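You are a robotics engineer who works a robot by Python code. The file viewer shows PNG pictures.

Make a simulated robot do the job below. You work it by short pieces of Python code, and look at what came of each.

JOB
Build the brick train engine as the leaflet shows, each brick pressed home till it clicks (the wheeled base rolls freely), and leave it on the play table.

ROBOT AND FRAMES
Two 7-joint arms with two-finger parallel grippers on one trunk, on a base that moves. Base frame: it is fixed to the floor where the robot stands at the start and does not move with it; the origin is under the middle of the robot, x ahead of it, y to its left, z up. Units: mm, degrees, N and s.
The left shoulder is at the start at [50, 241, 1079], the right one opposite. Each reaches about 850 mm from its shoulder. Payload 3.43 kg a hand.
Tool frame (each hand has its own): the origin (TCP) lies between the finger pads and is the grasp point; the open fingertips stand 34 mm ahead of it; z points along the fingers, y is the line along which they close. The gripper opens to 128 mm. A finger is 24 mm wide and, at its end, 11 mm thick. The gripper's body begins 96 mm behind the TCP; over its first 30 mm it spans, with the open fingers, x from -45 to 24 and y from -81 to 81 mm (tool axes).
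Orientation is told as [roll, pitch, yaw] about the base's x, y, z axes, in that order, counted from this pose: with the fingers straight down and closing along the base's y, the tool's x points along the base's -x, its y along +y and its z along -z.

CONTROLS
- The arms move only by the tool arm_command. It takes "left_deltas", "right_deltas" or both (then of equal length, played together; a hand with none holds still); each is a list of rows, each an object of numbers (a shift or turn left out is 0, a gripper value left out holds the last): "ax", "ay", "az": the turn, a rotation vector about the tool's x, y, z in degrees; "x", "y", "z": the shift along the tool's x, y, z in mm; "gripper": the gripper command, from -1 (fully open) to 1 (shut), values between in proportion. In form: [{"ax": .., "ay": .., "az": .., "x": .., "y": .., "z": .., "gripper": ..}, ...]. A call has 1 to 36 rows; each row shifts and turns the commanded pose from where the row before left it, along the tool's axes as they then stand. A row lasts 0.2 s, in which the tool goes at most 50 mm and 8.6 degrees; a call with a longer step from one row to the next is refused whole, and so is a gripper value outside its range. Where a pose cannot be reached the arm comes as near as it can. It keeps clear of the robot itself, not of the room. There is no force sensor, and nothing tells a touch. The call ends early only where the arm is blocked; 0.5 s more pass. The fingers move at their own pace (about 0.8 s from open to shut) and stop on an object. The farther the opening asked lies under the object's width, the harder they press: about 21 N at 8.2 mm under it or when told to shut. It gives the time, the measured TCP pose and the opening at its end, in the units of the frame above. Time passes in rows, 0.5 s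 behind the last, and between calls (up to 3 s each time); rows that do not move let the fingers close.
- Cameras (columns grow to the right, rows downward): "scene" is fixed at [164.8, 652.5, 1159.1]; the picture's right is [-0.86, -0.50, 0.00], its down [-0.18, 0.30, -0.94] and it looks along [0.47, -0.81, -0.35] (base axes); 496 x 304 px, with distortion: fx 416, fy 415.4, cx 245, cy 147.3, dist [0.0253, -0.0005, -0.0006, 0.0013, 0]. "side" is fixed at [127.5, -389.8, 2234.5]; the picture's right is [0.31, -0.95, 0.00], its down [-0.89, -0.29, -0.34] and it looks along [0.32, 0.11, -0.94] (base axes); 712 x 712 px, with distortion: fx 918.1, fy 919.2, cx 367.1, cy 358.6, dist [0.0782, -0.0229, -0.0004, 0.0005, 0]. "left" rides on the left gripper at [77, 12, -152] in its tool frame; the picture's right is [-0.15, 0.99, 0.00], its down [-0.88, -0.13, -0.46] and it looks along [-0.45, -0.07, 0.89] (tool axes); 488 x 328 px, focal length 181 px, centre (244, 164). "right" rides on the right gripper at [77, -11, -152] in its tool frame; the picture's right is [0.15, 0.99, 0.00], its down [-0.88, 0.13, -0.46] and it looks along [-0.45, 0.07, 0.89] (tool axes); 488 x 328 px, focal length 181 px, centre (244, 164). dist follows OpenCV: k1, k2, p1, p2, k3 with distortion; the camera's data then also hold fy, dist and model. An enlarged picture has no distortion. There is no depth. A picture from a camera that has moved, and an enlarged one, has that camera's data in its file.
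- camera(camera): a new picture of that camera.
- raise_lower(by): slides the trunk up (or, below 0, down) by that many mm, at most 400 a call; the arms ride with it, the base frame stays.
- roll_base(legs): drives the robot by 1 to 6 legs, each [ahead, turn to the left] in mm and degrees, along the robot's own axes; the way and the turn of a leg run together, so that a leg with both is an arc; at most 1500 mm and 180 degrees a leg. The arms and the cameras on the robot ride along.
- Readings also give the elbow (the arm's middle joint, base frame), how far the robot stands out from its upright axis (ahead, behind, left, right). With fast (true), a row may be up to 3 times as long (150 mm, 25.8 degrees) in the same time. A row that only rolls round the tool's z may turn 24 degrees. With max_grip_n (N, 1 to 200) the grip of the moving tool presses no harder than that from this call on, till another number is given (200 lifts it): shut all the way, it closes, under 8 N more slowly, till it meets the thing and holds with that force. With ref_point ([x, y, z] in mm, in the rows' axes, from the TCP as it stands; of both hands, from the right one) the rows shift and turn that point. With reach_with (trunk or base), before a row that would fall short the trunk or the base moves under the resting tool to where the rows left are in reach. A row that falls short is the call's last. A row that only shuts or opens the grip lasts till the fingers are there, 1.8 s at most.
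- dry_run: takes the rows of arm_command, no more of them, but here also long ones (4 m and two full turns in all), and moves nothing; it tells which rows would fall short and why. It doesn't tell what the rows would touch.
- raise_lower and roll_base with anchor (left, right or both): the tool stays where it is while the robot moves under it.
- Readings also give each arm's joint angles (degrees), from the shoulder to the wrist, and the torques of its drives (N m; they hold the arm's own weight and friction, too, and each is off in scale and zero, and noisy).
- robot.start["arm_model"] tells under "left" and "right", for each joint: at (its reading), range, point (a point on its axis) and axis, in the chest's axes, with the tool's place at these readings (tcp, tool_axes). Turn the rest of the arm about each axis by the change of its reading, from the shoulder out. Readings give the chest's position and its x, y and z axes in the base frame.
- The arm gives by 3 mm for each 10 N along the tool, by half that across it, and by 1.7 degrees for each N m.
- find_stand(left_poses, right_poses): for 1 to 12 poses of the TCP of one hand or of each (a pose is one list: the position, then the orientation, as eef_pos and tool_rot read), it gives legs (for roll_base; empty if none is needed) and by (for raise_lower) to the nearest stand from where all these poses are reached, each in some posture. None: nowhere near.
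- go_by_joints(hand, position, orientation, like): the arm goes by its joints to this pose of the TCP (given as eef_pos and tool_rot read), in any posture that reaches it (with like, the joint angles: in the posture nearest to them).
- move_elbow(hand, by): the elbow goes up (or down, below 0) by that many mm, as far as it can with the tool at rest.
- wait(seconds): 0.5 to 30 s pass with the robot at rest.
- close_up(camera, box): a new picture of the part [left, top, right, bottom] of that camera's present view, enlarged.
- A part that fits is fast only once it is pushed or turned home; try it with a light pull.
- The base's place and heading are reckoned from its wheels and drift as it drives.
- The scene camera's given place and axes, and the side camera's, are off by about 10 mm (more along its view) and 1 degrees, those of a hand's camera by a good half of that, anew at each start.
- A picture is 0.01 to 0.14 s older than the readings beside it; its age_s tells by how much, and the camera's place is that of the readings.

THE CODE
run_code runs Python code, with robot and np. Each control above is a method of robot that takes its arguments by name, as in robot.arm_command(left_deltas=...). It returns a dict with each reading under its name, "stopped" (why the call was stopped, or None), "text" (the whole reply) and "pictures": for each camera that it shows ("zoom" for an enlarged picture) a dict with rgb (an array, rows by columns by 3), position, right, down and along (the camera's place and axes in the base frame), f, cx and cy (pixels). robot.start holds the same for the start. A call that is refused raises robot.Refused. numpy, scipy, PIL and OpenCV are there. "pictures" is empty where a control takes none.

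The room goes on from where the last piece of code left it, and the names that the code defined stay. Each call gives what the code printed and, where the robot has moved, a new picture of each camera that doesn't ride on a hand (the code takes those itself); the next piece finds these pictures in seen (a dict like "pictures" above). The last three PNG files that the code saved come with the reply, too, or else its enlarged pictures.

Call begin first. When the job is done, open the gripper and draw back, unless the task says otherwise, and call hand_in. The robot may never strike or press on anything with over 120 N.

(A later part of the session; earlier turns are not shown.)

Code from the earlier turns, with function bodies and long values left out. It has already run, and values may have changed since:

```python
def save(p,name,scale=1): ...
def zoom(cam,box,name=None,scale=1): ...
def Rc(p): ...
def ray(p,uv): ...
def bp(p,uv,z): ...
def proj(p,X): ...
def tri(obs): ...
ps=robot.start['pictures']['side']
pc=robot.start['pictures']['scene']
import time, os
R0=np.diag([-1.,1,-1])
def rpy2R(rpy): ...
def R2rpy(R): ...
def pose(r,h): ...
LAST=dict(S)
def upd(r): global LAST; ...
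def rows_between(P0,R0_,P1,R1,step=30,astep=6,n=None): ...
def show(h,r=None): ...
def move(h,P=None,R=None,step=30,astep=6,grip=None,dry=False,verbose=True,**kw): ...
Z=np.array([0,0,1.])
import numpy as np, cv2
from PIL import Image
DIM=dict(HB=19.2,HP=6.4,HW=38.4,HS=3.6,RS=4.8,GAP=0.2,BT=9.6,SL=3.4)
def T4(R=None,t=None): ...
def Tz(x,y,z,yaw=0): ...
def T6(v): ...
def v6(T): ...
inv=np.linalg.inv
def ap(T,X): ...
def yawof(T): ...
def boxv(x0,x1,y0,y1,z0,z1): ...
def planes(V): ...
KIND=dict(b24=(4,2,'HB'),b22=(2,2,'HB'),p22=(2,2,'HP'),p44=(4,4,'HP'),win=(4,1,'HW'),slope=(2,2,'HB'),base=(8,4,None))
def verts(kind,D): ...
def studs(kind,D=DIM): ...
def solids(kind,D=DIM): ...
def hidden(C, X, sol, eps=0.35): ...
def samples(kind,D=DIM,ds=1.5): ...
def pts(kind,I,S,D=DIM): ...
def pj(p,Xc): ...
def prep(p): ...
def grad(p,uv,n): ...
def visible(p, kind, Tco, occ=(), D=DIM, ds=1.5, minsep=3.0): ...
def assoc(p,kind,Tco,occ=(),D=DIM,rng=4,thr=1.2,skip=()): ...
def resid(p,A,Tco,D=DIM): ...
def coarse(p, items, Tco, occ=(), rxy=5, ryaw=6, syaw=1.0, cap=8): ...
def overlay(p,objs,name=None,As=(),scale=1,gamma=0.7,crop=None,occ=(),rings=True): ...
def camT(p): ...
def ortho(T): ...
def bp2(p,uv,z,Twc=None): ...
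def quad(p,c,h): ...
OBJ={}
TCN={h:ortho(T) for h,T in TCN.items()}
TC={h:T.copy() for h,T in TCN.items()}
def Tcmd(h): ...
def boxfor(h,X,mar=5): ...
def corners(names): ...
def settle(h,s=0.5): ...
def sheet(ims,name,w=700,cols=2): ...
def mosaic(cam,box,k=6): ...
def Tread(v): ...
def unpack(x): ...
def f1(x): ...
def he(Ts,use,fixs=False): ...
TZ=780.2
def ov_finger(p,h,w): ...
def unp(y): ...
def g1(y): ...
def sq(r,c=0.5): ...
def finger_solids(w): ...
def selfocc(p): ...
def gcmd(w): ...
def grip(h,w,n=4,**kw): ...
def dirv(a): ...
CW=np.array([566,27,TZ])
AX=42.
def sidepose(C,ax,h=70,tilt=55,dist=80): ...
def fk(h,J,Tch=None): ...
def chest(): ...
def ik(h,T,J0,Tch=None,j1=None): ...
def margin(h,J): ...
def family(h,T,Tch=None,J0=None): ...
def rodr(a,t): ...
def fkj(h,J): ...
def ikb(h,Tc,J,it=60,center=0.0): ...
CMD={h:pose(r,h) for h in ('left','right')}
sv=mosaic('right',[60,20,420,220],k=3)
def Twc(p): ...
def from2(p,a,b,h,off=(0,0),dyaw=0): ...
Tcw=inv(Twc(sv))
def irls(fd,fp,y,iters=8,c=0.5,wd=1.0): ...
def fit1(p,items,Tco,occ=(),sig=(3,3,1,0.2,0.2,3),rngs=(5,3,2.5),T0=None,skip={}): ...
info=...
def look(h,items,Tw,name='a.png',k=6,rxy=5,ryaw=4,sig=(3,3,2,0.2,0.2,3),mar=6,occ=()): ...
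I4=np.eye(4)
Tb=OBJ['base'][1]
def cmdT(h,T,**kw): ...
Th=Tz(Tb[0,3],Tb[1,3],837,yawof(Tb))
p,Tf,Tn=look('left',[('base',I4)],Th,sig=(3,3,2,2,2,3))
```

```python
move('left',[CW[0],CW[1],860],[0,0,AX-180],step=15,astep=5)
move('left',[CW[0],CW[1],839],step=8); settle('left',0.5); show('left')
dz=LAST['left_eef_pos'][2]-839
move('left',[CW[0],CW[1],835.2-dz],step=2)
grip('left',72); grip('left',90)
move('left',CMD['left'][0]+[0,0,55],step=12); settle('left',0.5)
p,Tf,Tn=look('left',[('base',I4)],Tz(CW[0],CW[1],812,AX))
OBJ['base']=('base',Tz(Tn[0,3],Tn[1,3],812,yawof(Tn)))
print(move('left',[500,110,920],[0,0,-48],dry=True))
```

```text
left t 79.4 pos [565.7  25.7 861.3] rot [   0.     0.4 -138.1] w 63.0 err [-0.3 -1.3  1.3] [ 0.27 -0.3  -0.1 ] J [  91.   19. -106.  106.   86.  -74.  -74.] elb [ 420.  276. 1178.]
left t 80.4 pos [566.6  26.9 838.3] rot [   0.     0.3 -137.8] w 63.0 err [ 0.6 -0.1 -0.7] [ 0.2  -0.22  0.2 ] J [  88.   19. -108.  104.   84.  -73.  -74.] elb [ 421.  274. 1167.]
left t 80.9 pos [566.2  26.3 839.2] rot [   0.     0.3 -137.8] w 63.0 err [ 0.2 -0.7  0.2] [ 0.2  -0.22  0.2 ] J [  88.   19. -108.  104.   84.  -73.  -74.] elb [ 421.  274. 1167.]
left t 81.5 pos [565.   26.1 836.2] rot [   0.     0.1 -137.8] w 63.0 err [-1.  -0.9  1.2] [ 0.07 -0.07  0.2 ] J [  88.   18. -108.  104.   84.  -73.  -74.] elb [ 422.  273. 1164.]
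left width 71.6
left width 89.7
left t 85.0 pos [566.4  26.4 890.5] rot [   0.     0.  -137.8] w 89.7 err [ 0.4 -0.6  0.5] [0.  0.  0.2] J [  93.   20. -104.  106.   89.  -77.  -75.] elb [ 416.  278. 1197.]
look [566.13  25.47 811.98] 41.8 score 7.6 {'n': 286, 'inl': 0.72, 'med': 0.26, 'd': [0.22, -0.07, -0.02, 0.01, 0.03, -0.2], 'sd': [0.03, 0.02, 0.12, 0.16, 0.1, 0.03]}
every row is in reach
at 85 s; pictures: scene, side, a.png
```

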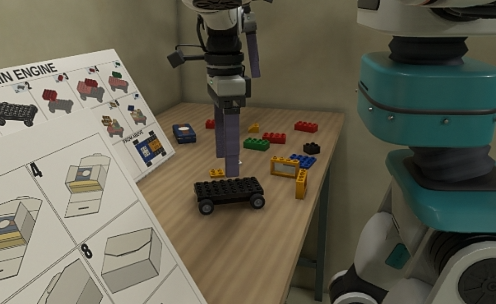

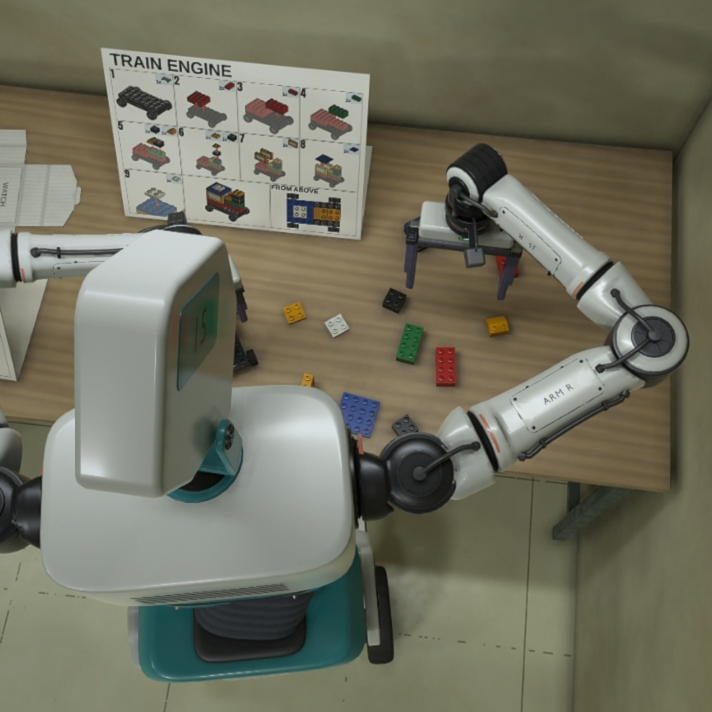

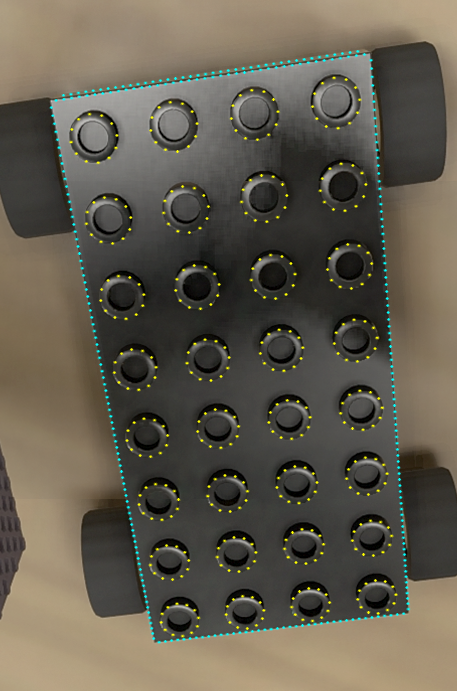

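```python
A_=bp(ps,(18,380),765); B_=bp(ps,(48,277),765); nrm=np.cross(B_-A_,Z); nrm/=np.linalg.norm(nrm)
o,d=ray(pc,(97,112)); apex=o+d*((A_-o)@nrm)/(d@nrm); print(A_,B_,apex)
for uv in [(208,304),(150,200)]:
    o,d=ray(pc,uv); print(o+d*((A_-o)@nrm)/(d@nrm))
move('left',[510,100,930],[0,0,-48],grip=-1)
Jl=np.array(LAST['left_joint angles'])
for tilt in (15,30,45,55):
    P,R=sidepose(CW,AX,70,tilt); Jl,e,Pp=ikb('left',inv(chest())@T4(R,P),Jl); print(tilt,Jl.round(0),round(e,2),'elbow',ap(chest(),Pp[3]),'wrist',ap(chest(),Pp[5]))
P,R=sidepose(CW,AX,70,55); print(move('left',P,R,dry=True))
```

```text
[412.75 318.59 765.  ] [600.75 351.71 765.  ] [ 540.36  341.07 1031.51]
[411.66 318.4  799.9 ]
[481.14 330.64 930.2 ]
left t 88.8 pos [509.1 101.1 933.8] rot [  0.1  -0.2 -47.5] w 128.0 err [-0.9  1.1  3.8] [-0.08 -0.21  0.5 ] J [  99.   39. -102.  122.   92.  -80.   11.] elb [ 338.  345. 1219.]
15 [  90.   50. -105.  128.   78.  -63.    9.] 0.0 elbow [ 285.88  370.18 1176.8 ] wrist [ 465.76  138.41 1111.  ]
30 [  84.   64. -106.  132.   74.  -46.   -1.] 0.01 elbow [ 211.76  387.37 1160.83] wrist [ 422.18  186.8  1084.03]
45 [  77.   73. -108.  130.   82.  -26.  -20.] 0.04 elbow [ 155.72  388.01 1152.7 ] wrist [ 384.75  228.32 1041.14]
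55 [  70.   77. -108.  127.  112.  -15.  -57.] 0.01 elbow [ 135.53  385.27 1146.1 ] wrist [ 364.53  250.85 1005.08]
every row is in reach
at 89 s; pictures: scene, side
```

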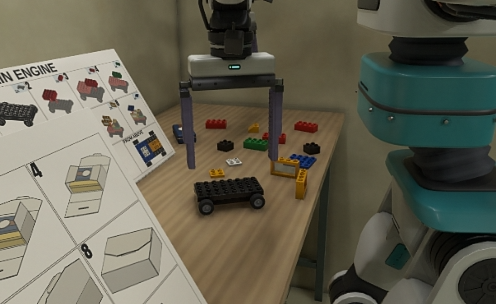

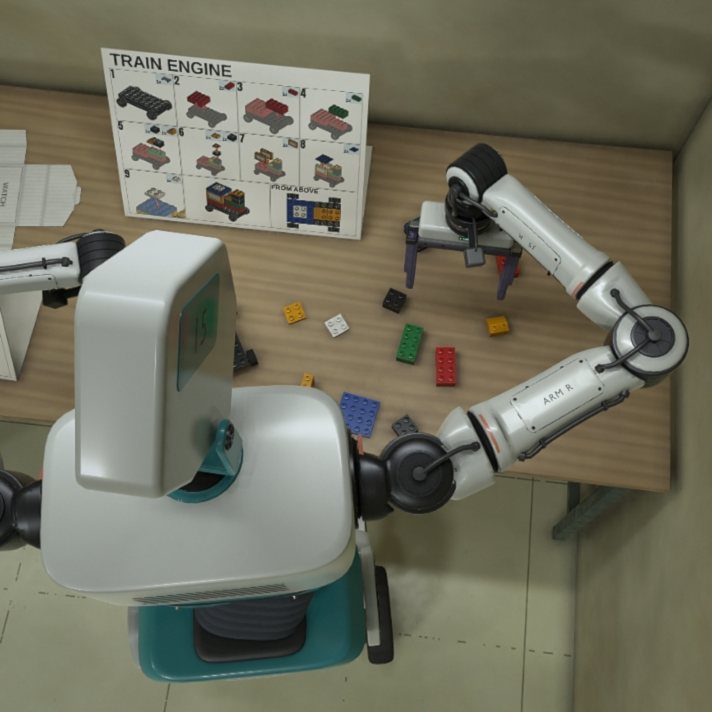

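```python
P,R=sidepose(CW,AX,90,35); move('left',P,R,astep=5)
P,R=sidepose(CW,AX,50,52); move('left',P,R,astep=4,step=12); settle('left',1)
p=robot.camera(camera='left')['pictures']['left']; Image.fromarray(p['rgb'][::-1,::-1]).resize((976,656)).save('b.png')
p,Tf,Tn=look('left',[('base',I4)],OBJ['base'][1],name=None,mar=14)
im=overlay(p,[('base',Tf)],scale=1.5,gamma=0.5,rings=False); Image.fromarray(im[::-1,::-1]).save('a.png')
```

```text
left t 90.8 pos [498.9 101.8 899.8] rot [  0.5 -35.2 -48.2] w 128.0 err [-0.52  0.86  1.75] [ 0.12 -0.44  0.09] J [  83.   69. -104.  134.   76.  -42.   -6.] elb [ 183.  385. 1168.]
left t 92.2 pos [495.  108.2 854.2] rot [  0.1 -52.1 -48.3] w 128.0 err [0.46 1.84 3.07] [-0.03 -0.11 -0.22] J [  70.   75. -108.  126.   98.  -16.  -43.] elb [ 145.  388. 1137.]
look [567.84  24.36 812.26] 41.88 score 7.2 {'n': 160, 'inl': 0.89, 'med': 0.14, 'd': [0.28, 1.98, 0.26, -0.56, -0.02, 0.09], 'sd': [0.08, 0.27, 0.07, 0.06, 0.06, 0.17]}
at 93 s; pictures: scene, side, b.png, a.png
```

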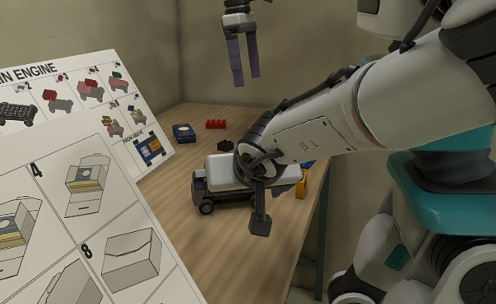

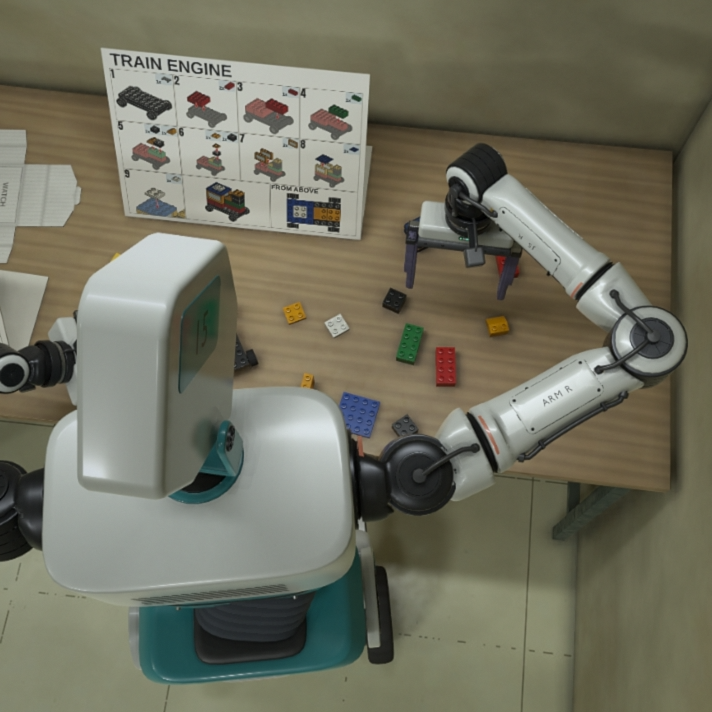

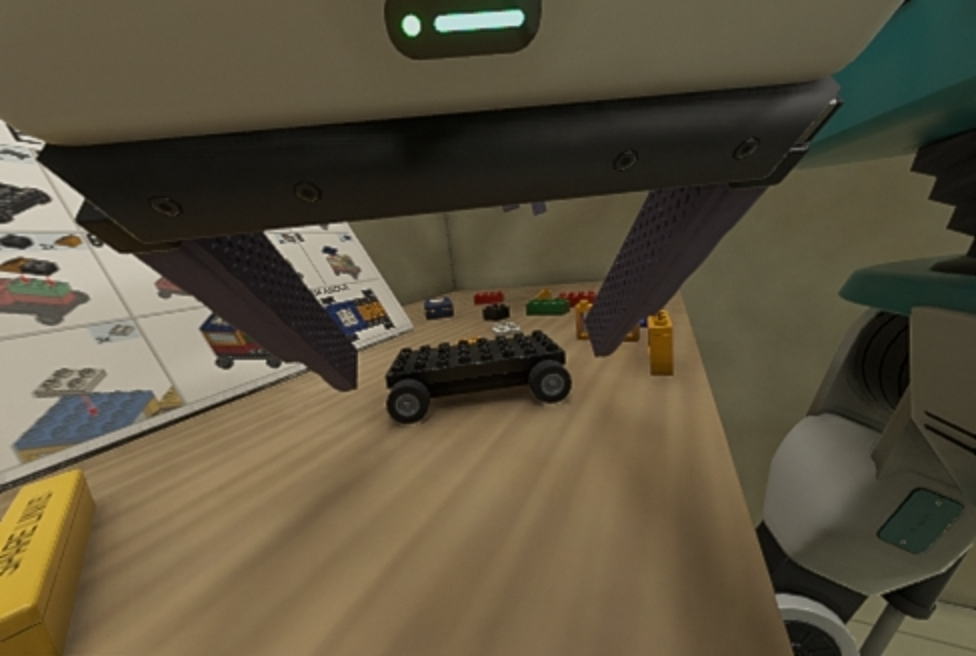

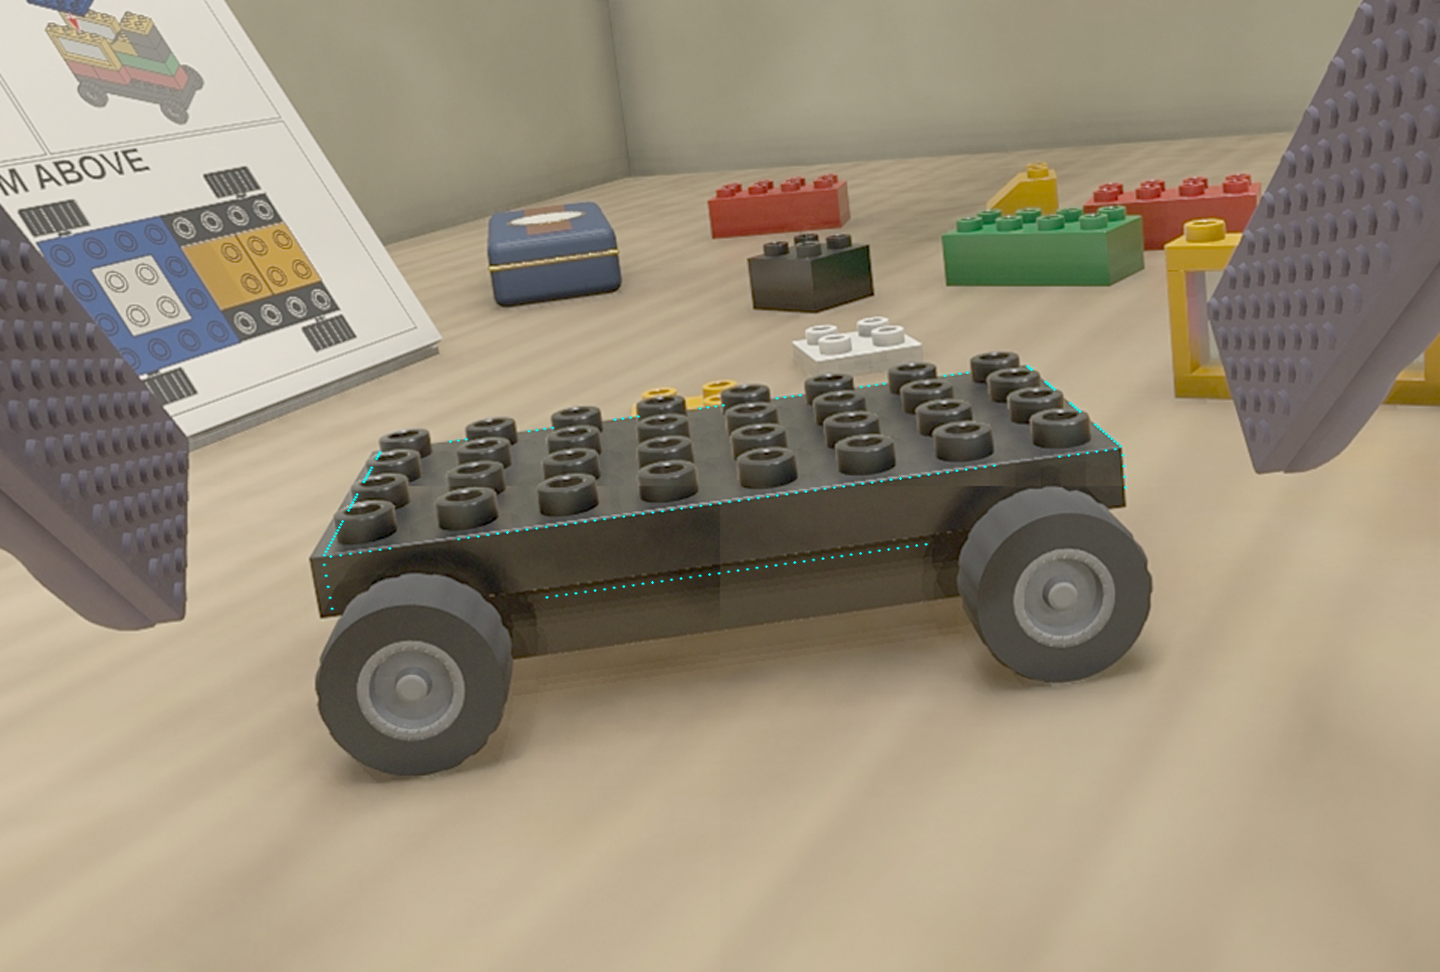

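```python
DIM.update(BT=9.4,WX=50,WY=40,WZ=-18,WR=14.6)
T0=inv(Twc(p))@OBJ['base'][1]; oc=selfocc(p)
Tf,info=fit1(p,[('base',I4)],T0,oc,sig=(2,2,1,0.3,0.3,0.5),rngs=(8,5,3,2.5)); print(info)
def ov_studs(p,T,kind,im,scale):
    an=np.arange(24)*np.pi/12
    for z in (0,DIM['HS']):
        c=np.c_[np.cos(an),np.sin(an),0*an]*DIM['RS']+[0,0,z]
        s=studs(kind); s=s[s[:,1]>20]
        for u,v in (pj(p,ap(T,(s[:,None]+c[None]).reshape(-1,3)))+.5)*scale-.5: cv2.circle(im,(int(u*16),int(v*16)),10,(255,255,0),-1,cv2.LINE_AA,4)
im=overlay(p,[('base',Tf)],scale=2,gamma=0.5,rings=False); ov_studs(p,Tf,'base',im,2); Image.fromarray(im[::-1,::-1][420:1050,380:1600]).save('a.png')
```

```text
{'n': 193, 'inl': 0.81, 'med': 0.13, 'd': [0.54, -1.81, 0.3, -0.6, -0.02, 0.06], 'sd': [0.08, 0.29, 0.08, 0.06, 0.06, 0.17]}
at 93 s; pictures: a.png
```

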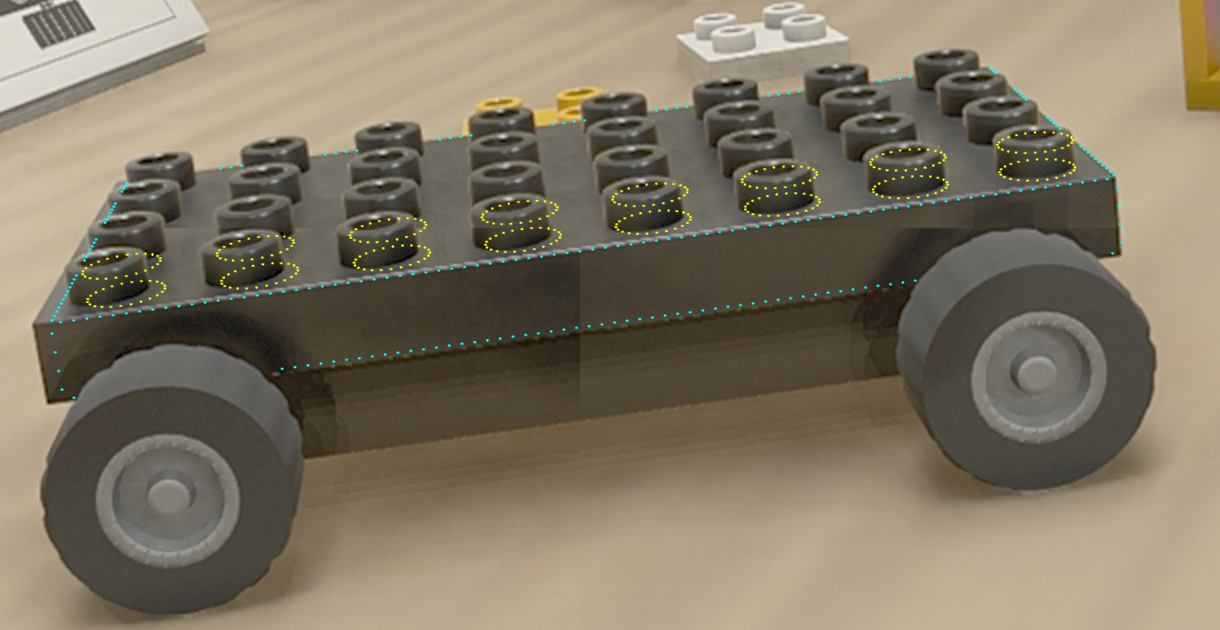

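```python
H_,W_=p['rgb'].shape[:2]
def unrot(uv): return np.array([[(2*W_-1-(u+380)+.5)/2-.5,(2*H_-1-(v+420)+.5)/2-.5] for u,v in uv])
q=unrot([(34,324),(47,402),(1114,174),(1119,254),(990,68),(125,182)])
X=np.array([[63.7,31.7,0],[63.7,31.7,-9.4],[-63.7,31.7,0],[-63.7,31.7,-9.4],[-63.7,-31.7,0],[63.7,-31.7,0]])
y,_=irls(lambda y:(pj(p,ap(T0@T6(y),X))-q).ravel(),lambda y:y/np.array([10,10,10,1,1,1]),np.zeros(6),c=2); print(y,(pj(p,ap(T0@T6(y),X))-q).ravel())
Tf,info=fit1(p,[('base',I4)],T0@T6(y),oc,sig=(5,5,5,1,1,1),rngs=(3,2.5),T0=T0); print(info)
im=overlay(p,[('base',Tf)],scale=2,gamma=0.5,rings=False); ov_studs(p,Tf,'base',im,2); Image.fromarray(im[::-1,::-1][420:1050,380:1600]).save('a.png')
print(inv(Tf)[:3,3],inv(T0)[:3,3]); print(v6(inv(Tread(p))@ortho(camT(p))@inv(TCN['left'])), v6(inv(Tread(p))@fk('left',p['J'])[0]))
```

```text
[ 1.45  0.96  0.96 -0.1   0.24 -0.88] [ 0.03 -0.12 -0.5   0.68  0.34 -1.5  -0.13  0.73 -0.55  0.33  1.01 -0.57]
{'n': 223, 'inl': 0.78, 'med': 0.15, 'd': [1.65, 2.28, 1.41, -0.39, 0.03, -0.14], 'sd': [0.06, 0.21, 0.05, 0.06, 0.05, 0.14]}
[  5.22 274.83  74.94] [  7.55 277.6   74.45]
[ 1.32 -0.43  0.75 -0.14  0.12 -0.01] [-0.19 -1.66  2.16 -0.14  0.11 -0.02]
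at 93 s; pictures: a.png
```

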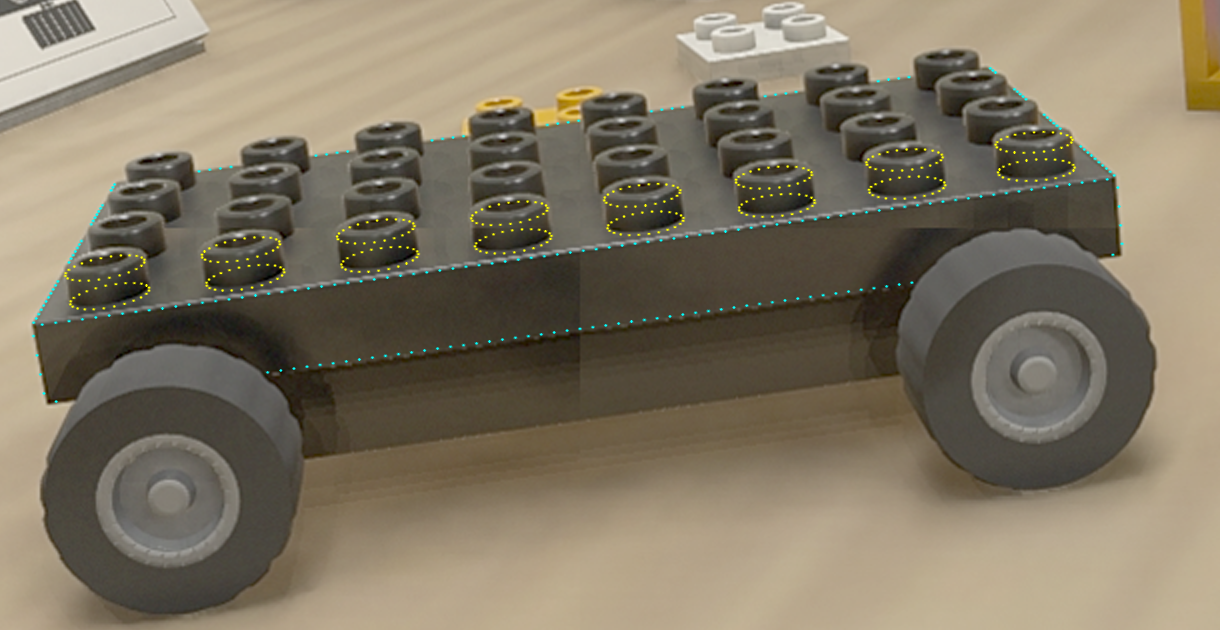

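```python
TCL=Tf.copy(); TCL_cmd=Tcmd('left').copy(); DIM['HS']=3.7; DIM['RS']=4.65
HT=dict(b24=19.2,b22=19.2,slope=19.2,p22=6.4,p44=6.4,win=38.4)
def grasp_T(rel,tip,off=(0,0)): return Tz(off[0],off[1],tip+34,rel)@T4(R0)   # tool in object frame
def gwidth(kind,rel):
    nx,ny,_=KIND[kind]; return (ny if rel%180==0 else nx)*16-0.4
def turn_to(h,P,yaw,**kw):
    # level move with an explicit yaw path (no shortest-arc ambiguity)
    P0=CMD[h][0]; y0=YAW[h]; n=int(np.ceil(abs(yaw-y0)/120)) or 1
    for i in range(1,n+1): move(h,P0+(np.array(P)-P0)*i/n,[0,0,y0+(yaw-y0)*i/n],verbose=(i==n),**kw)
    YAW[h]=yaw
YAW={'right':10.}
SAFE=965
def approach(name,rel,tip,off=(0,0),extra=26,img='a.png'):
    global CUR
    kind,T=OBJ[name]; G=grasp_T(rel,tip,off); Tg=T@G; yaw=yawof(T)+rel
    CUR=dict(name=name,kind=kind,G=G,w=gwidth(kind,rel))
    P=CMD['right'][0].copy()
    if P[2]<SAFE-1: P[2]=SAFE; move('right',P,verbose=False)
    turn_to('right',[Tg[0,3],Tg[1,3],SAFE],yaw,grip=gcmd(CUR['w']+extra),astep=8,step=35)
    move('right',[Tg[0,3],Tg[1,3],TZ+HT[kind]+34+18],step=25,verbose=False); settle('right',0.8); show('right')
    p,Tf,Tn=look('right',[(kind,I4)],T,name=img,sig=(3,3,0.7,0.15,0.15,3))
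    OBJ[name]=(kind,Tz(Tn[0,3],Tn[1,3],TZ,yawof(Tn))); CUR['Tf']=Tf
    return p
def level(T):
    return T4(rpy2R([0,0,R2rpy(T[:3,:3])[2]]),T[:3,3])
def descend(img='b.png'):
    Tg=level(Tcmd('right')@TC['right']@CUR['Tf']@CUR['G'])
    cmdT('right',T4(Tg[:3,:3],Tg[:3,3]+[0,0,4]),step=10,verbose=False); settle('right',0.6)
    for it in range(2):
        p,Tf,Tn=look('right',[(CUR['kind'],I4)],OBJ[CUR['name']][1],name=img,sig=(3,3,0.7,0.15,0.15,3),rxy=2.5,ryaw=2)
        E=inv(TC['right']@Tf)@inv(CUR['G']); print('tool in obj',inv(TC['right']@Tf)[:3,3],'want',CUR['G'][:3,3])
        if it==0:
            Tg=level(Tcmd('right')@TC['right']@Tf@CUR['G']); cmdT('right',Tg,step=3,verbose=False); settle('right',0.6); show('right')
    CUR['Tf']=Tf
approach('red2',-90,6);
```

```text
right t 95.7 pos [ 642.8 -349.5  965.4] rot [  0.4  -0.2 -72.4] w 89.8 err [ 0.33 -0.75  0.4 ] [-0.07 -0.44 -0.07] J [103.  85. -98. 134. -86.  93. -36.] elb [ 528. -624. 1186.]
right t 97.9 pos [ 642.4 -350.3  850.8] rot [  0.2  -0.1 -72.2] w 89.8 err [-0.07 -1.55 -0.6 ] [-0.03 -0.22  0.13] J [  87.   82. -108.  130. -104.   74.  -34.] elb [ 540. -618. 1171.]
look [ 642.86 -348.53  780.2 ] 17.59 score 8.0 {'n': 178, 'inl': 1.0, 'med': 0.11, 'd': [-0.16, -0.17, 0.0, 0.03, 0.02, -0.08], 'sd': [0.05, 0.06, 0.15, 0.1, 0.14, 0.07]}
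at 98 s; pictures: scene, side, a.png
```

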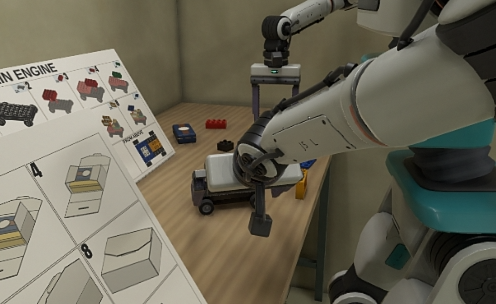

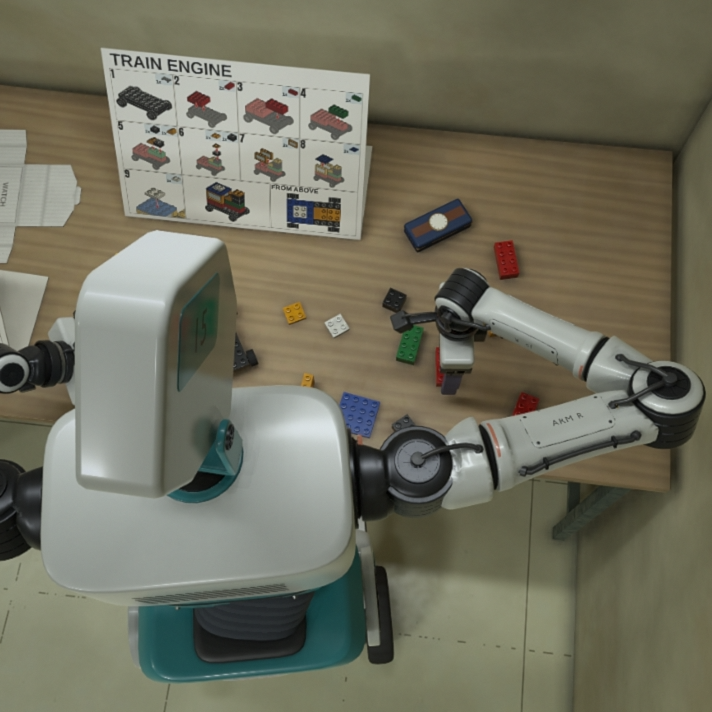

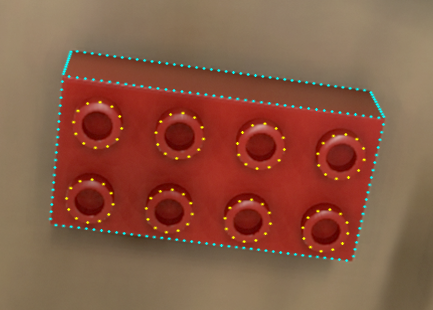

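```python
descend('a.png')
def inhand(img='b.png',sig=(1,1,0.7,1.5,1.5,2)):
    kind=CUR['kind']; X=ap(Tcmd('right')@TC['right']@CUR['Tf'],verts(kind,DIM)[0])
    p=mosaic('right',boxfor('right',X,6)); oc=selfocc(p)
    Tf,b=coarse(p,[(kind,I4)],CUR['Tf'],oc,rxy=2.5,ryaw=2); Tf,info=fit1(p,[(kind,I4)],Tf,oc,sig=sig,T0=CUR['Tf'])
    print('in hand',info); E=inv(CUR['G'])@inv(TC['right']@Tf); print(' tool vs wanted grasp',v6(E))
    CUR['Tf']=Tf
    if img: overlay(p,[(kind,Tf)],img,occ=oc,crop=80,scale=2)
    return p
def take(img='b.png',**kw):
    grip('right',0,**kw)
    move('right',CMD['right'][0]+[0,0,30],step=8,verbose=False); settle('right',0.5); show('right')
    return inhand(img)
take();
```

```text
look [ 641.91 -348.04  780.26] 17.56 score 8.0 {'n': 178, 'inl': 1.0, 'med': 0.13, 'd': [-0.01, 0.11, 0.06, 0.04, 0.02, -0.02], 'sd': [0.04, 0.06, 0.13, 0.1, 0.14, 0.07]}
tool in obj [-0.5   0.54 44.64] want [ 0.  0. 40.]
right t 100.9 pos [ 644.2 -347.2  821.1] rot [  0.1   0.  -72.7] w 89.8 err [0.74 0.15 0.94] [ 0.03 -0.1   0.08] J [  83.   80. -110.  128. -109.   70.  -32.] elb [ 550. -613. 1165.]
look [ 644.08 -347.13  781.37] 17.59 score 7.9 {'n': 180, 'inl': 1.0, 'med': 0.17, 'd': [-0.11, 0.32, 1.17, 0.1, 0.01, 0.01], 'sd': [0.04, 0.05, 0.12, 0.1, 0.13, 0.07]}
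tool in obj [ 0.08 -0.04 39.73] want [ 0.  0. 40.]
right width 62.6
right t 104.1 pos [ 642.1 -348.9  851.3] rot [  0.1   0.  -72.7] w 62.6 err [-1.36 -1.55  1.14] [ 0.03 -0.1   0.08] J [  86.   82. -107.  130. -104.   75.  -34.] elb [ 541. -618. 1170.]
in hand {'n': 145, 'inl': 0.99, 'med': 0.08, 'd': [-0.06, 0.2, -0.21, 1.72, -0.14, -0.05], 'sd': [0.09, 0.07, 0.15, 0.12, 0.39, 0.17]}
 tool vs wanted grasp [ 0.96  0.23  0.07  0.02 -1.81  0.24]
at 104 s; pictures: scene, side, a.png, b.png
```

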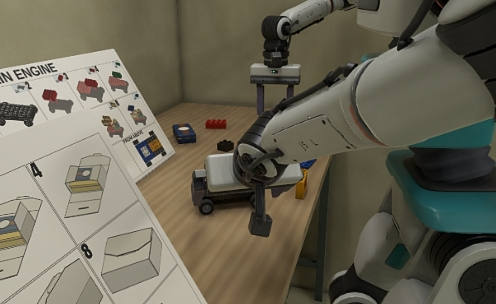

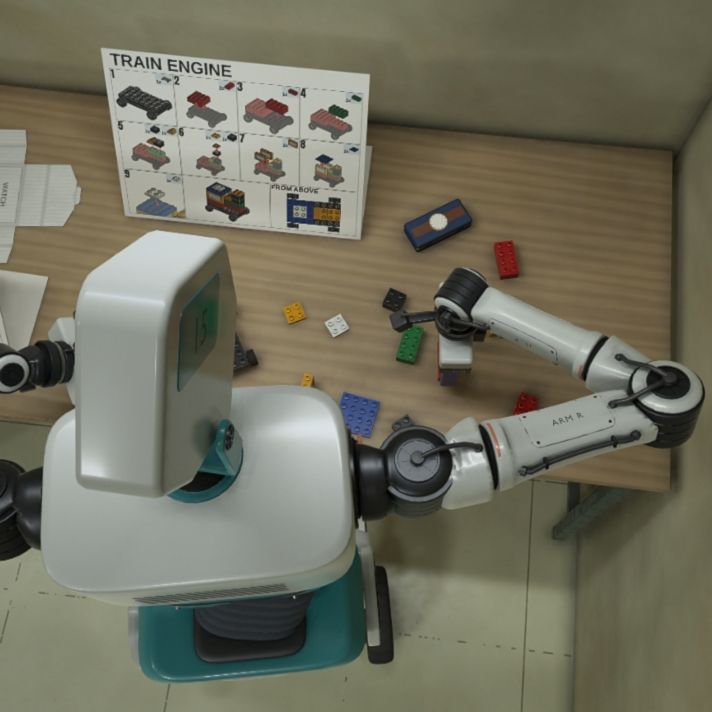

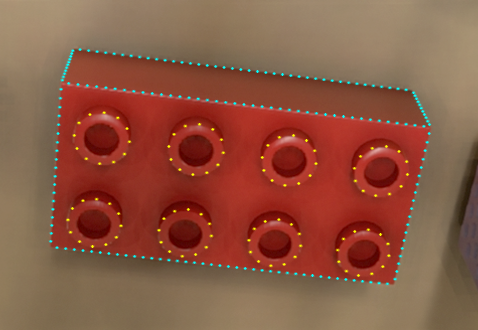

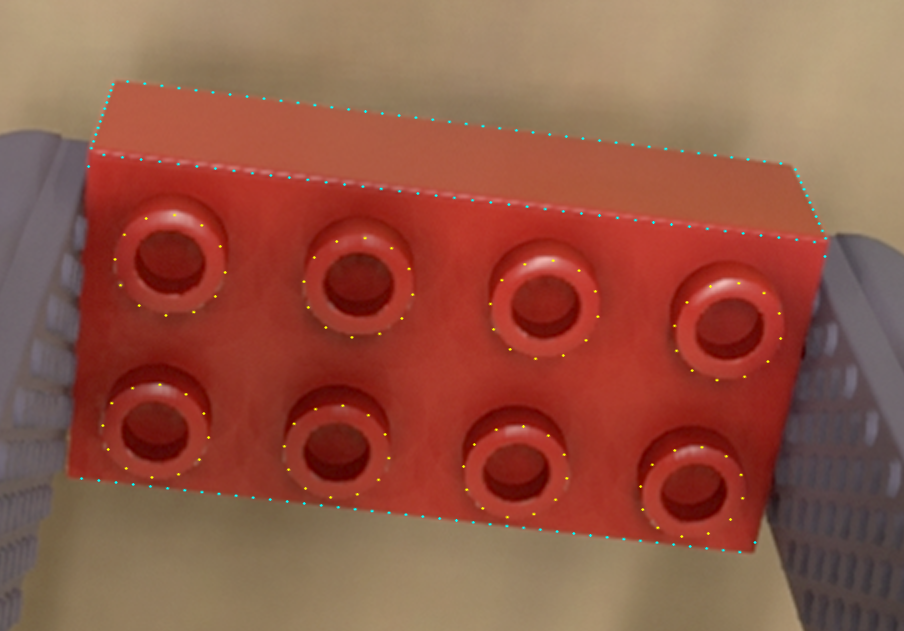

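```python
TRAIN=[('base',I4)]; TW=OBJ['base'][1].copy()
def sols(items,T): return [(T@Tp,solids(k)) for k,Tp in items]
def assoc_items(p,items,T,occ,rng):
    AS=[]
    for a,(kind,Tp) in enumerate(items):
        oc=list(occ)+[(T@T2,solids(k2)) for b,(k2,T2) in enumerate(items) if b!=a]
        A=assoc(p,kind,T@Tp,oc,rng=rng)
        if A is not None and len(A['q']): AS.append((A,Tp))
    return AS
def coarse_ax(p,items,T,occ,axes,rg,st=0.25,cap=8):
    Xs=[];ns=[]
    for a,(kind,Tp) in enumerate(items):
        oc=list(occ)+[(T@T2,solids(k2)) for b,(k2,T2) in enumerate(items) if b!=a]
        I,S,K,uv,n=visible(p,kind,T@Tp,oc,minsep=0)
        if len(uv): Xs.append(ap(Tp,pts(kind,I,S)[0])); ns.append(n)
    X=np.concatenate(Xs); n=np.concatenate(ns)
    G=np.array([a*np.array(axes[0],float)+b*np.array(axes[1],float) for a in np.arange(-rg[0],rg[0]+.01,st) for b in np.arange(-rg[1],rg[1]+.01,st)])
    uv=pj(p,ap(T,(X[None]+G[:,None]).reshape(-1,3))).reshape(len(G),len(X),2)
    s=np.minimum(np.linalg.norm(grad(p,uv,n[None]),axis=2),cap).mean(1); j=s.argmax()
    return G[j]
def allc(items,T): return np.concatenate([ap(T@Tp,verts(kd,DIM)[0]) for kd,Tp in items])
def TCLnow(): return inv(Tcmd('left')@TC['left'])@TCL_cmd@TC['left']@TCL
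def measure(held=True,Tb0=None,img=True,rxy=3,lx=2.5,gam=0.6):
    global TCL,TCL_cmd,TW,M
    kind=CUR['kind']; Tcb=CUR['Tf']
    Tr0=inv(T4(pose(LAST,'right')[1],pose(LAST,'right')[0])@TC['right'])@TW
    Tb=inv(Tr0)@Tcb if held else Tb0
    Xt=np.r_[allc(TRAIN,I4),allc([(kind,Tb)],I4)]
    pr=mosaic('right',boxfor('right',ap(TW,Xt),4)); ocr=selfocc(pr)
    Tl0=TCLnow(); uv=pj(dict(f=181.1,cx=244,cy=164),ap(Tl0,Xt))
    pl=mosaic('left',[*(uv.min(0)-5),*(uv.max(0)+5)])
    if held: Tr,b=coarse(pr,TRAIN,Tr0,ocr+sols([(kind,I4)],Tcb),rxy=rxy,ryaw=1,syaw=0.5); Tb=inv(Tr)@Tcb
    else: Tr,b=coarse(pr,TRAIN+[(kind,Tb)],Tr0,ocr,rxy=rxy,ryaw=1,syaw=0.5)
    def ocl_(Tl,Tr): return selfocc(pl)+[(Tl@inv(Tr)@inv(TC['right']),finger_solids(pr['w']))]
    g=coarse_ax(pl,TRAIN,Tl0,ocl_(Tl0,Tr)+sols([(kind,Tb)],Tl0),[(1,0,0),(0,0,1)],(lx,1.5)); Tl=Tl0@T4(t=g)
    g2=coarse_ax(pl,[(kind,Tb)],Tl,ocl_(Tl,Tr)+sols(TRAIN,Tl),[(1,0,0),(0,0,1)],(1.5,1.5) if held else (1,2.5))
    Tb=T4(t=g2)@Tb; Trr,Tll,Tbb=Tr,Tl,Tb
    def un(y): return Trr@T6(y[:6]),Tll@T6(y[6:12]),Tbb@T6(y[12:])
    sr=np.array([3,3,0.8,0.2,0.2,1.5]); sl=np.array([3,0.7,0.7,0.15,0.15,0.4]); sb=np.array([0.5,0.5,0.6,1,1,0.7]) if held else np.array([1,1,2,2,2,1.5])
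    def fp(y):
        Tr,Tl,Tb=un(y); return np.r_[v6(inv(Tr0)@Tr)/sr,v6(inv(Tl0)@Tl)/sl,(v6(inv(Tcb)@Tr@Tb) if held else v6(inv(Tb0)@Tb))/sb]
    y=np.zeros(18)
    for rng in (5,3,2.5):
        Tr,Tl,Tb=un(y); it=[(kind,Tb)]; ol=ocl_(Tl,Tr)
        A1=assoc_items(pr,TRAIN,Tr,ocr+sols(it,Tr),rng); A2=assoc_items(pl,TRAIN,Tl,ol+sols(it,Tl),rng)
        A3=assoc_items(pr,it,Tr,ocr+sols(TRAIN,Tr),rng); A4=assoc_items(pl,it,Tl,ol+sols(TRAIN,Tl),rng)
        def parts(y):
            Tr,Tl,Tb=un(y); cat=lambda l: np.concatenate(l) if l else np.zeros(0)
            return [cat([resid(pr,A,Tr@Tp) for A,Tp in A1]),cat([resid(pl,A,Tl@Tp) for A,Tp in A2]),cat([resid(pr,A,Tr@Tb) for A,_ in A3]),cat([resid(pl,A,Tl@Tb) for A,_ in A4])]
        y,cov=irls(lambda y:np.concatenate(parts(y)),fp,y,iters=5)
    Tr,Tl,Tb=un(y)
    st=[(len(r),round(float((abs(r)<0.7).mean()),2)) for r in parts(y)]
    Tn=Twc(pr)@Tr; TW=Tz(Tn[0,3],Tn[1,3],TW[2,3],yawof(Tn))
    print('fit',st,'train',Tn[:3,3],round(yawof(Tn),2),'dR',v6(inv(Tr0)@Tr),'dL',v6(inv(Tl0)@Tl))
    if held: print('  slip in hand',v6(inv(Tcb)@Tr@Tb)); CUR['Tf']=Tr@Tb
    TCL=Tl; TCL_cmd=Tcmd('left').copy()
    E=Tb@inv(T4(CUR['goal'][:3,:3])); e=v6(E); e[:3]-=CUR['goal'][:3,3]
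    print('  BRICK-GOAL (train axes) xyz',e[:3],'rot',e[3:],'sd',np.sqrt(np.diag(cov))[12:])
    M=dict(Tr=Tr,Tl=Tl,Tb=Tb,pr=pr,pl=pl,e=e,ocr=ocr,ol=ocl_(Tl,Tr))
    if img: draw(gam)
    return e
def draw(gam=0.6):
    it=TRAIN+[(CUR['kind'],M['Tb'])]
    a=overlay(M['pr'],[(k,M['Tr']@T) for k,T in it],occ=M['ocr'],crop=30,scale=1.3,gamma=gam,rings=False)[::-1,::-1]
    b=overlay(M['pl'],[(k,M['Tl']@T) for k,T in it],occ=M['ol'],crop=50,scale=1.8,gamma=gam,rings=False)[::-1,::-1]
    H=max(a.shape[0],b.shape[0]); o=np.zeros((H,a.shape[1]+b.shape[1],3),np.uint8); o[:a.shape[0],:a.shape[1]]=a; o[:b.shape[0],a.shape[1]:]=b
    Image.fromarray(o).save('m.png')
def correct(h,step=4,d=(0,0,0),gain=1.):
    Tdes=T4(t=[d[0],d[1],h])@CUR['goal']; A=Tcmd('right')@TC['right']@M['Tr']
    Tn=A@Tdes@inv(M['Tb'])@inv(A)@Tcmd('right'); cmdT('right',Tn,step=step,astep=2,verbose=False); settle('right',0.7); show('right')
def carry(goal,yaw,h=14):
    CUR['goal']=goal
    Tt=TW@T4(t=[0,0,h])@goal@inv(TC['right']@CUR['Tf'])
    P=CMD['right'][0].copy(); zs=max(SAFE,Tt[2,3]+15); P[2]=zs; move('right',P,verbose=False)
    turn_to('right',[Tt[0,3],Tt[1,3],zs],yaw,astep=8,step=30)
    cmdT('right',Tt,step=15,verbose=False); settle('right',0.8); show('right')
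YAW['right']=-72.7
carry(Tz(-48,0,0.4,90),42)
t0=time.time(); measure(); print(time.time()-t0)
```

```text
right t 108.8 pos [530.   -6.6 965.1] rot [ 0.2 -0.1 41.8] w 62.6 err [0.53 0.39 0.1 ] [ 0.22  0.06 -0.2 ] J [  95.   11.  -91.  108.  -85.   89. -102.] elb [ 664. -276. 1206.]
right t 111.6 pos [529.   -7.7 866.1] rot [-0.1 -1.9 41.5] w 62.6 err [-0.47 -0.71 -0.23] [-0.01 -0.12 -0.06] J [  87.   10. -101.  108.  -99.   79.  -99.] elb [ 663. -274. 1159.]
fit [(182, 0.84), (210, 0.73), (147, 0.8), (74, 0.7)] train [565.98  26.42 812.51] 41.87 dR [ 0.52  0.8   0.51 -0.12  0.2   0.07] dL [-0.03 -0.04 -0.26 -0.02  0.02 -0.02]
  slip in hand [-0.13  0.37  1.04 -1.33 -0.   -0.07]
  BRICK-GOAL (train axes) xyz [-1.71 -1.18 14.13] rot [ 0.04 -1.62 -0.2 ] sd [0.11 0.05 0.1  0.17 0.2  0.09]
3.483790159225464
at 112 s; pictures: scene, side, m.png
```

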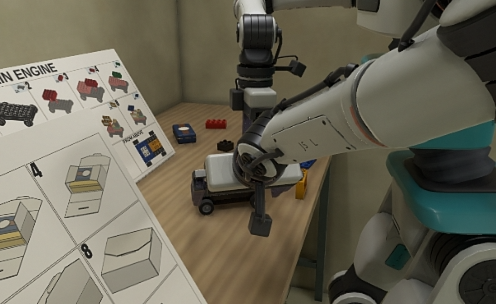

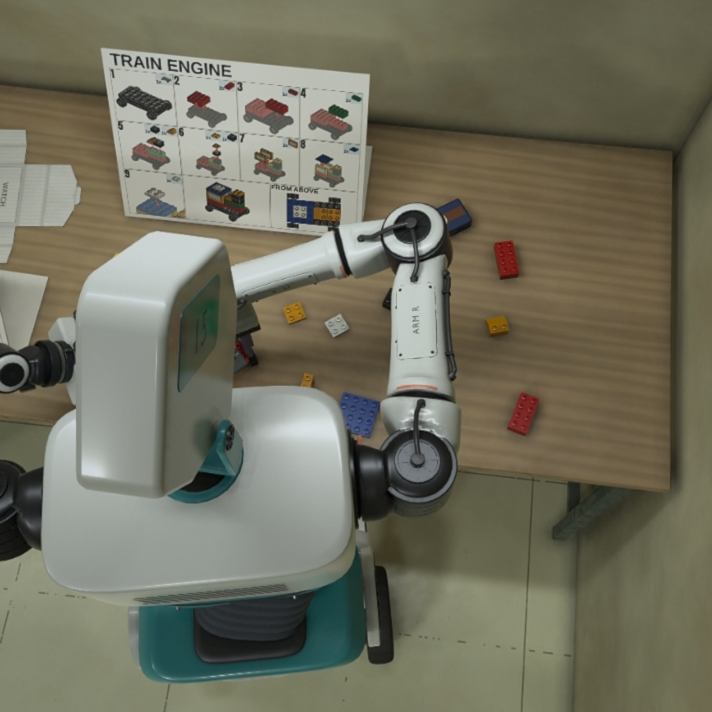

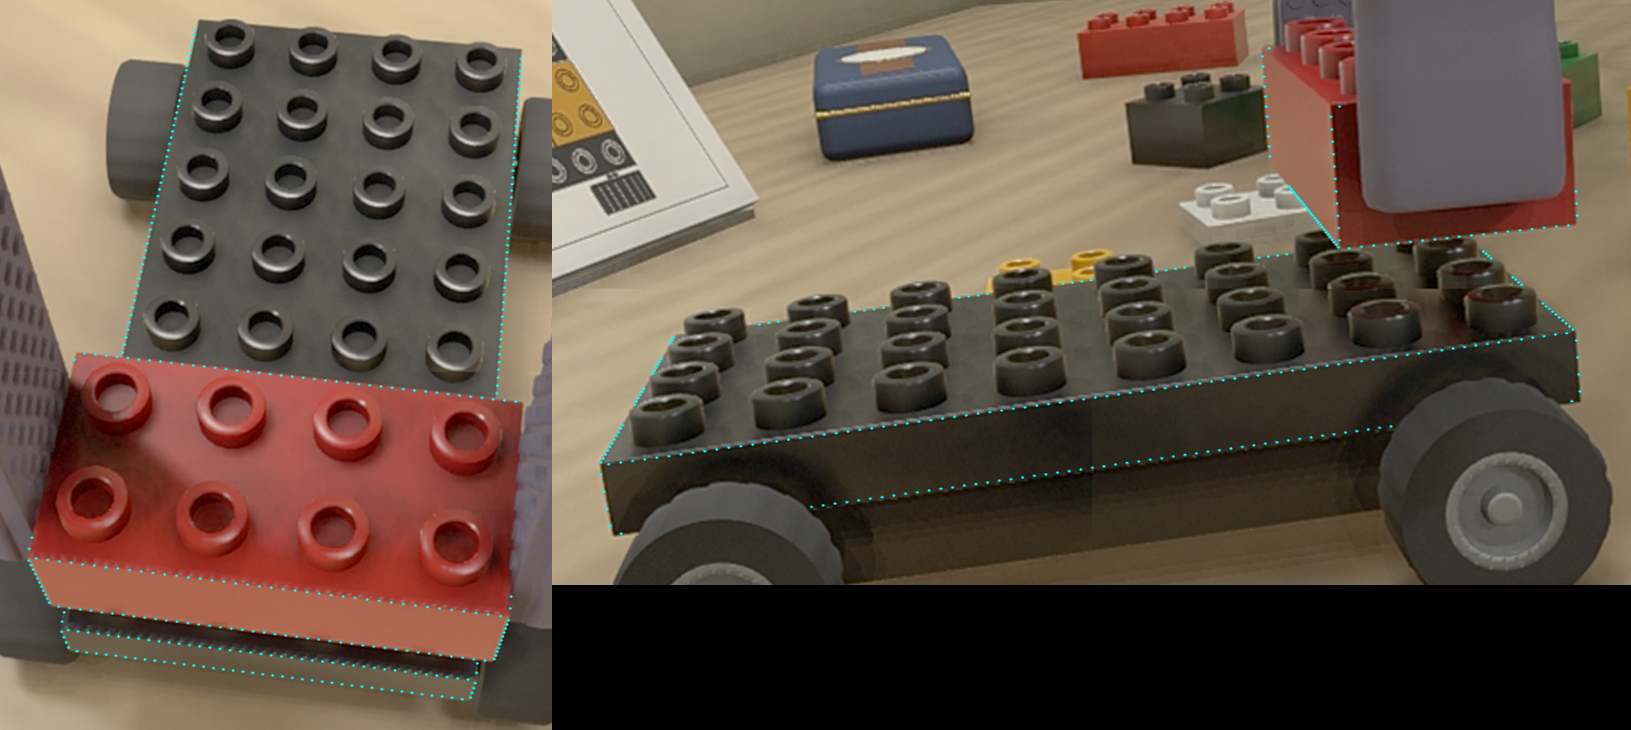

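```python
def refit_dims(keys):
    pr,pl=M['pr'],M['pl']; kind=CUR['kind']; y=np.r_[np.zeros(18),[DIM[k] for k in keys]]
    def un(y): return M['Tr']@T6(y[:6]),M['Tl']@T6(y[6:12]),M['Tb']@T6(y[12:18]),dict(DIM,**dict(zip(keys,y[18:])))
    for rng in (4,3,2.5):
        Tr,Tl,Tb,D=un(y); L=[]
        its=TRAIN+[(kind,Tb)]
        for ci,(p,T,oc) in enumerate(((pr,Tr,M['ocr']),(pl,Tl,M['ol']))):
            for a,(kd,Tp) in enumerate(its):
                A=assoc(p,kd,T@Tp,list(oc)+sols([x for b,x in enumerate(its) if b!=a],T),D=D,rng=rng)
                if A is not None: L.append((ci,p,a,A))
        def fd(y,split=False):
            Tr,Tl,Tb,D=un(y); its=TRAIN+[(kind,Tb)]
            o=[resid(p,A,(Tr,Tl)[ci]@its[a][1],D) for ci,p,a,A in L]
            return o if split else np.concatenate(o)
        y,cov=irls(fd,lambda y:y[:18]/np.r_[[3,3,1,.3,.3,1]*2,3,3,3,2,2,2],y)
    print(dict(zip(keys,y[18:].round(2))),np.sqrt(np.diag(cov))[18:])
    for (ci,p,a,A),r in zip(L,fd(y,True)):
        print(ci,A['kind'],{int(k):(int((A['K']==k).sum()),round(float(np.median((r/A['w'])[A['K']==k])),2)) for k in np.unique(A['K'])})
    Tr,Tl,Tb,D=un(y); print('brick in train',v6(Tb@inv(T4(CUR['goal'][:3,:3]))),'tool vs grasp',v6(inv(CUR['G'])@inv(TC['right']@Tr@Tb)))
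    return y,un
y,un=refit_dims(['HB','GAP','BT'])
pl=M['pl']; uv=pj(pl,ap(M['Tl']@M['Tb'],verts('b24',DIM)[0])); a=(uv.min(0)-30).astype(int); b=(uv.max(0)+[30,30]).astype(int); a[1]-=60
Image.fromarray(cv2.resize((255*(pl['rgb'][max(0,a[1]):b[1],max(0,a[0]):b[0]]/255.)**0.6).astype(np.uint8),None,fx=4,fy=4,interpolation=cv2.INTER_CUBIC)[::-1,::-1]).save('a.png')
```

```text
{'HB': np.float64(18.97), 'GAP': np.float64(0.33), 'BT': np.float64(9.89)} [0.15 0.11 0.05]
0 base {3: (35, -0.07), 4: (49, 0.08), 6: (52, 0.36), 7: (40, 0.09), 8: (4, -0.29), 11: (5, 0.41)}
0 b24 {2: (41, -0.04), 4: (41, -0.03), 5: (3, 0.25), 6: (41, -0.0), 7: (2, 0.66), 10: (11, 0.07), 11: (11, -0.03)}
1 base {2: (50, 0.03), 4: (23, 0.01), 5: (29, -0.06), 6: (83, -0.05), 7: (21, -0.32), 10: (5, -0.35), 11: (5, 0.18)}
1 b24 {0: (29, 0.02), 1: (19, 0.07), 5: (1, -0.63), 7: (1, -0.24), 8: (11, 0.55), 9: (11, -0.15), 10: (4, 1.06)}
brick in train [-49.78  -1.26  14.56  -0.02  -1.81  -0.19] tool vs grasp [-0.07  0.26  0.27 -0.1  -0.31  0.16]
at 112 s; pictures: a.png
```

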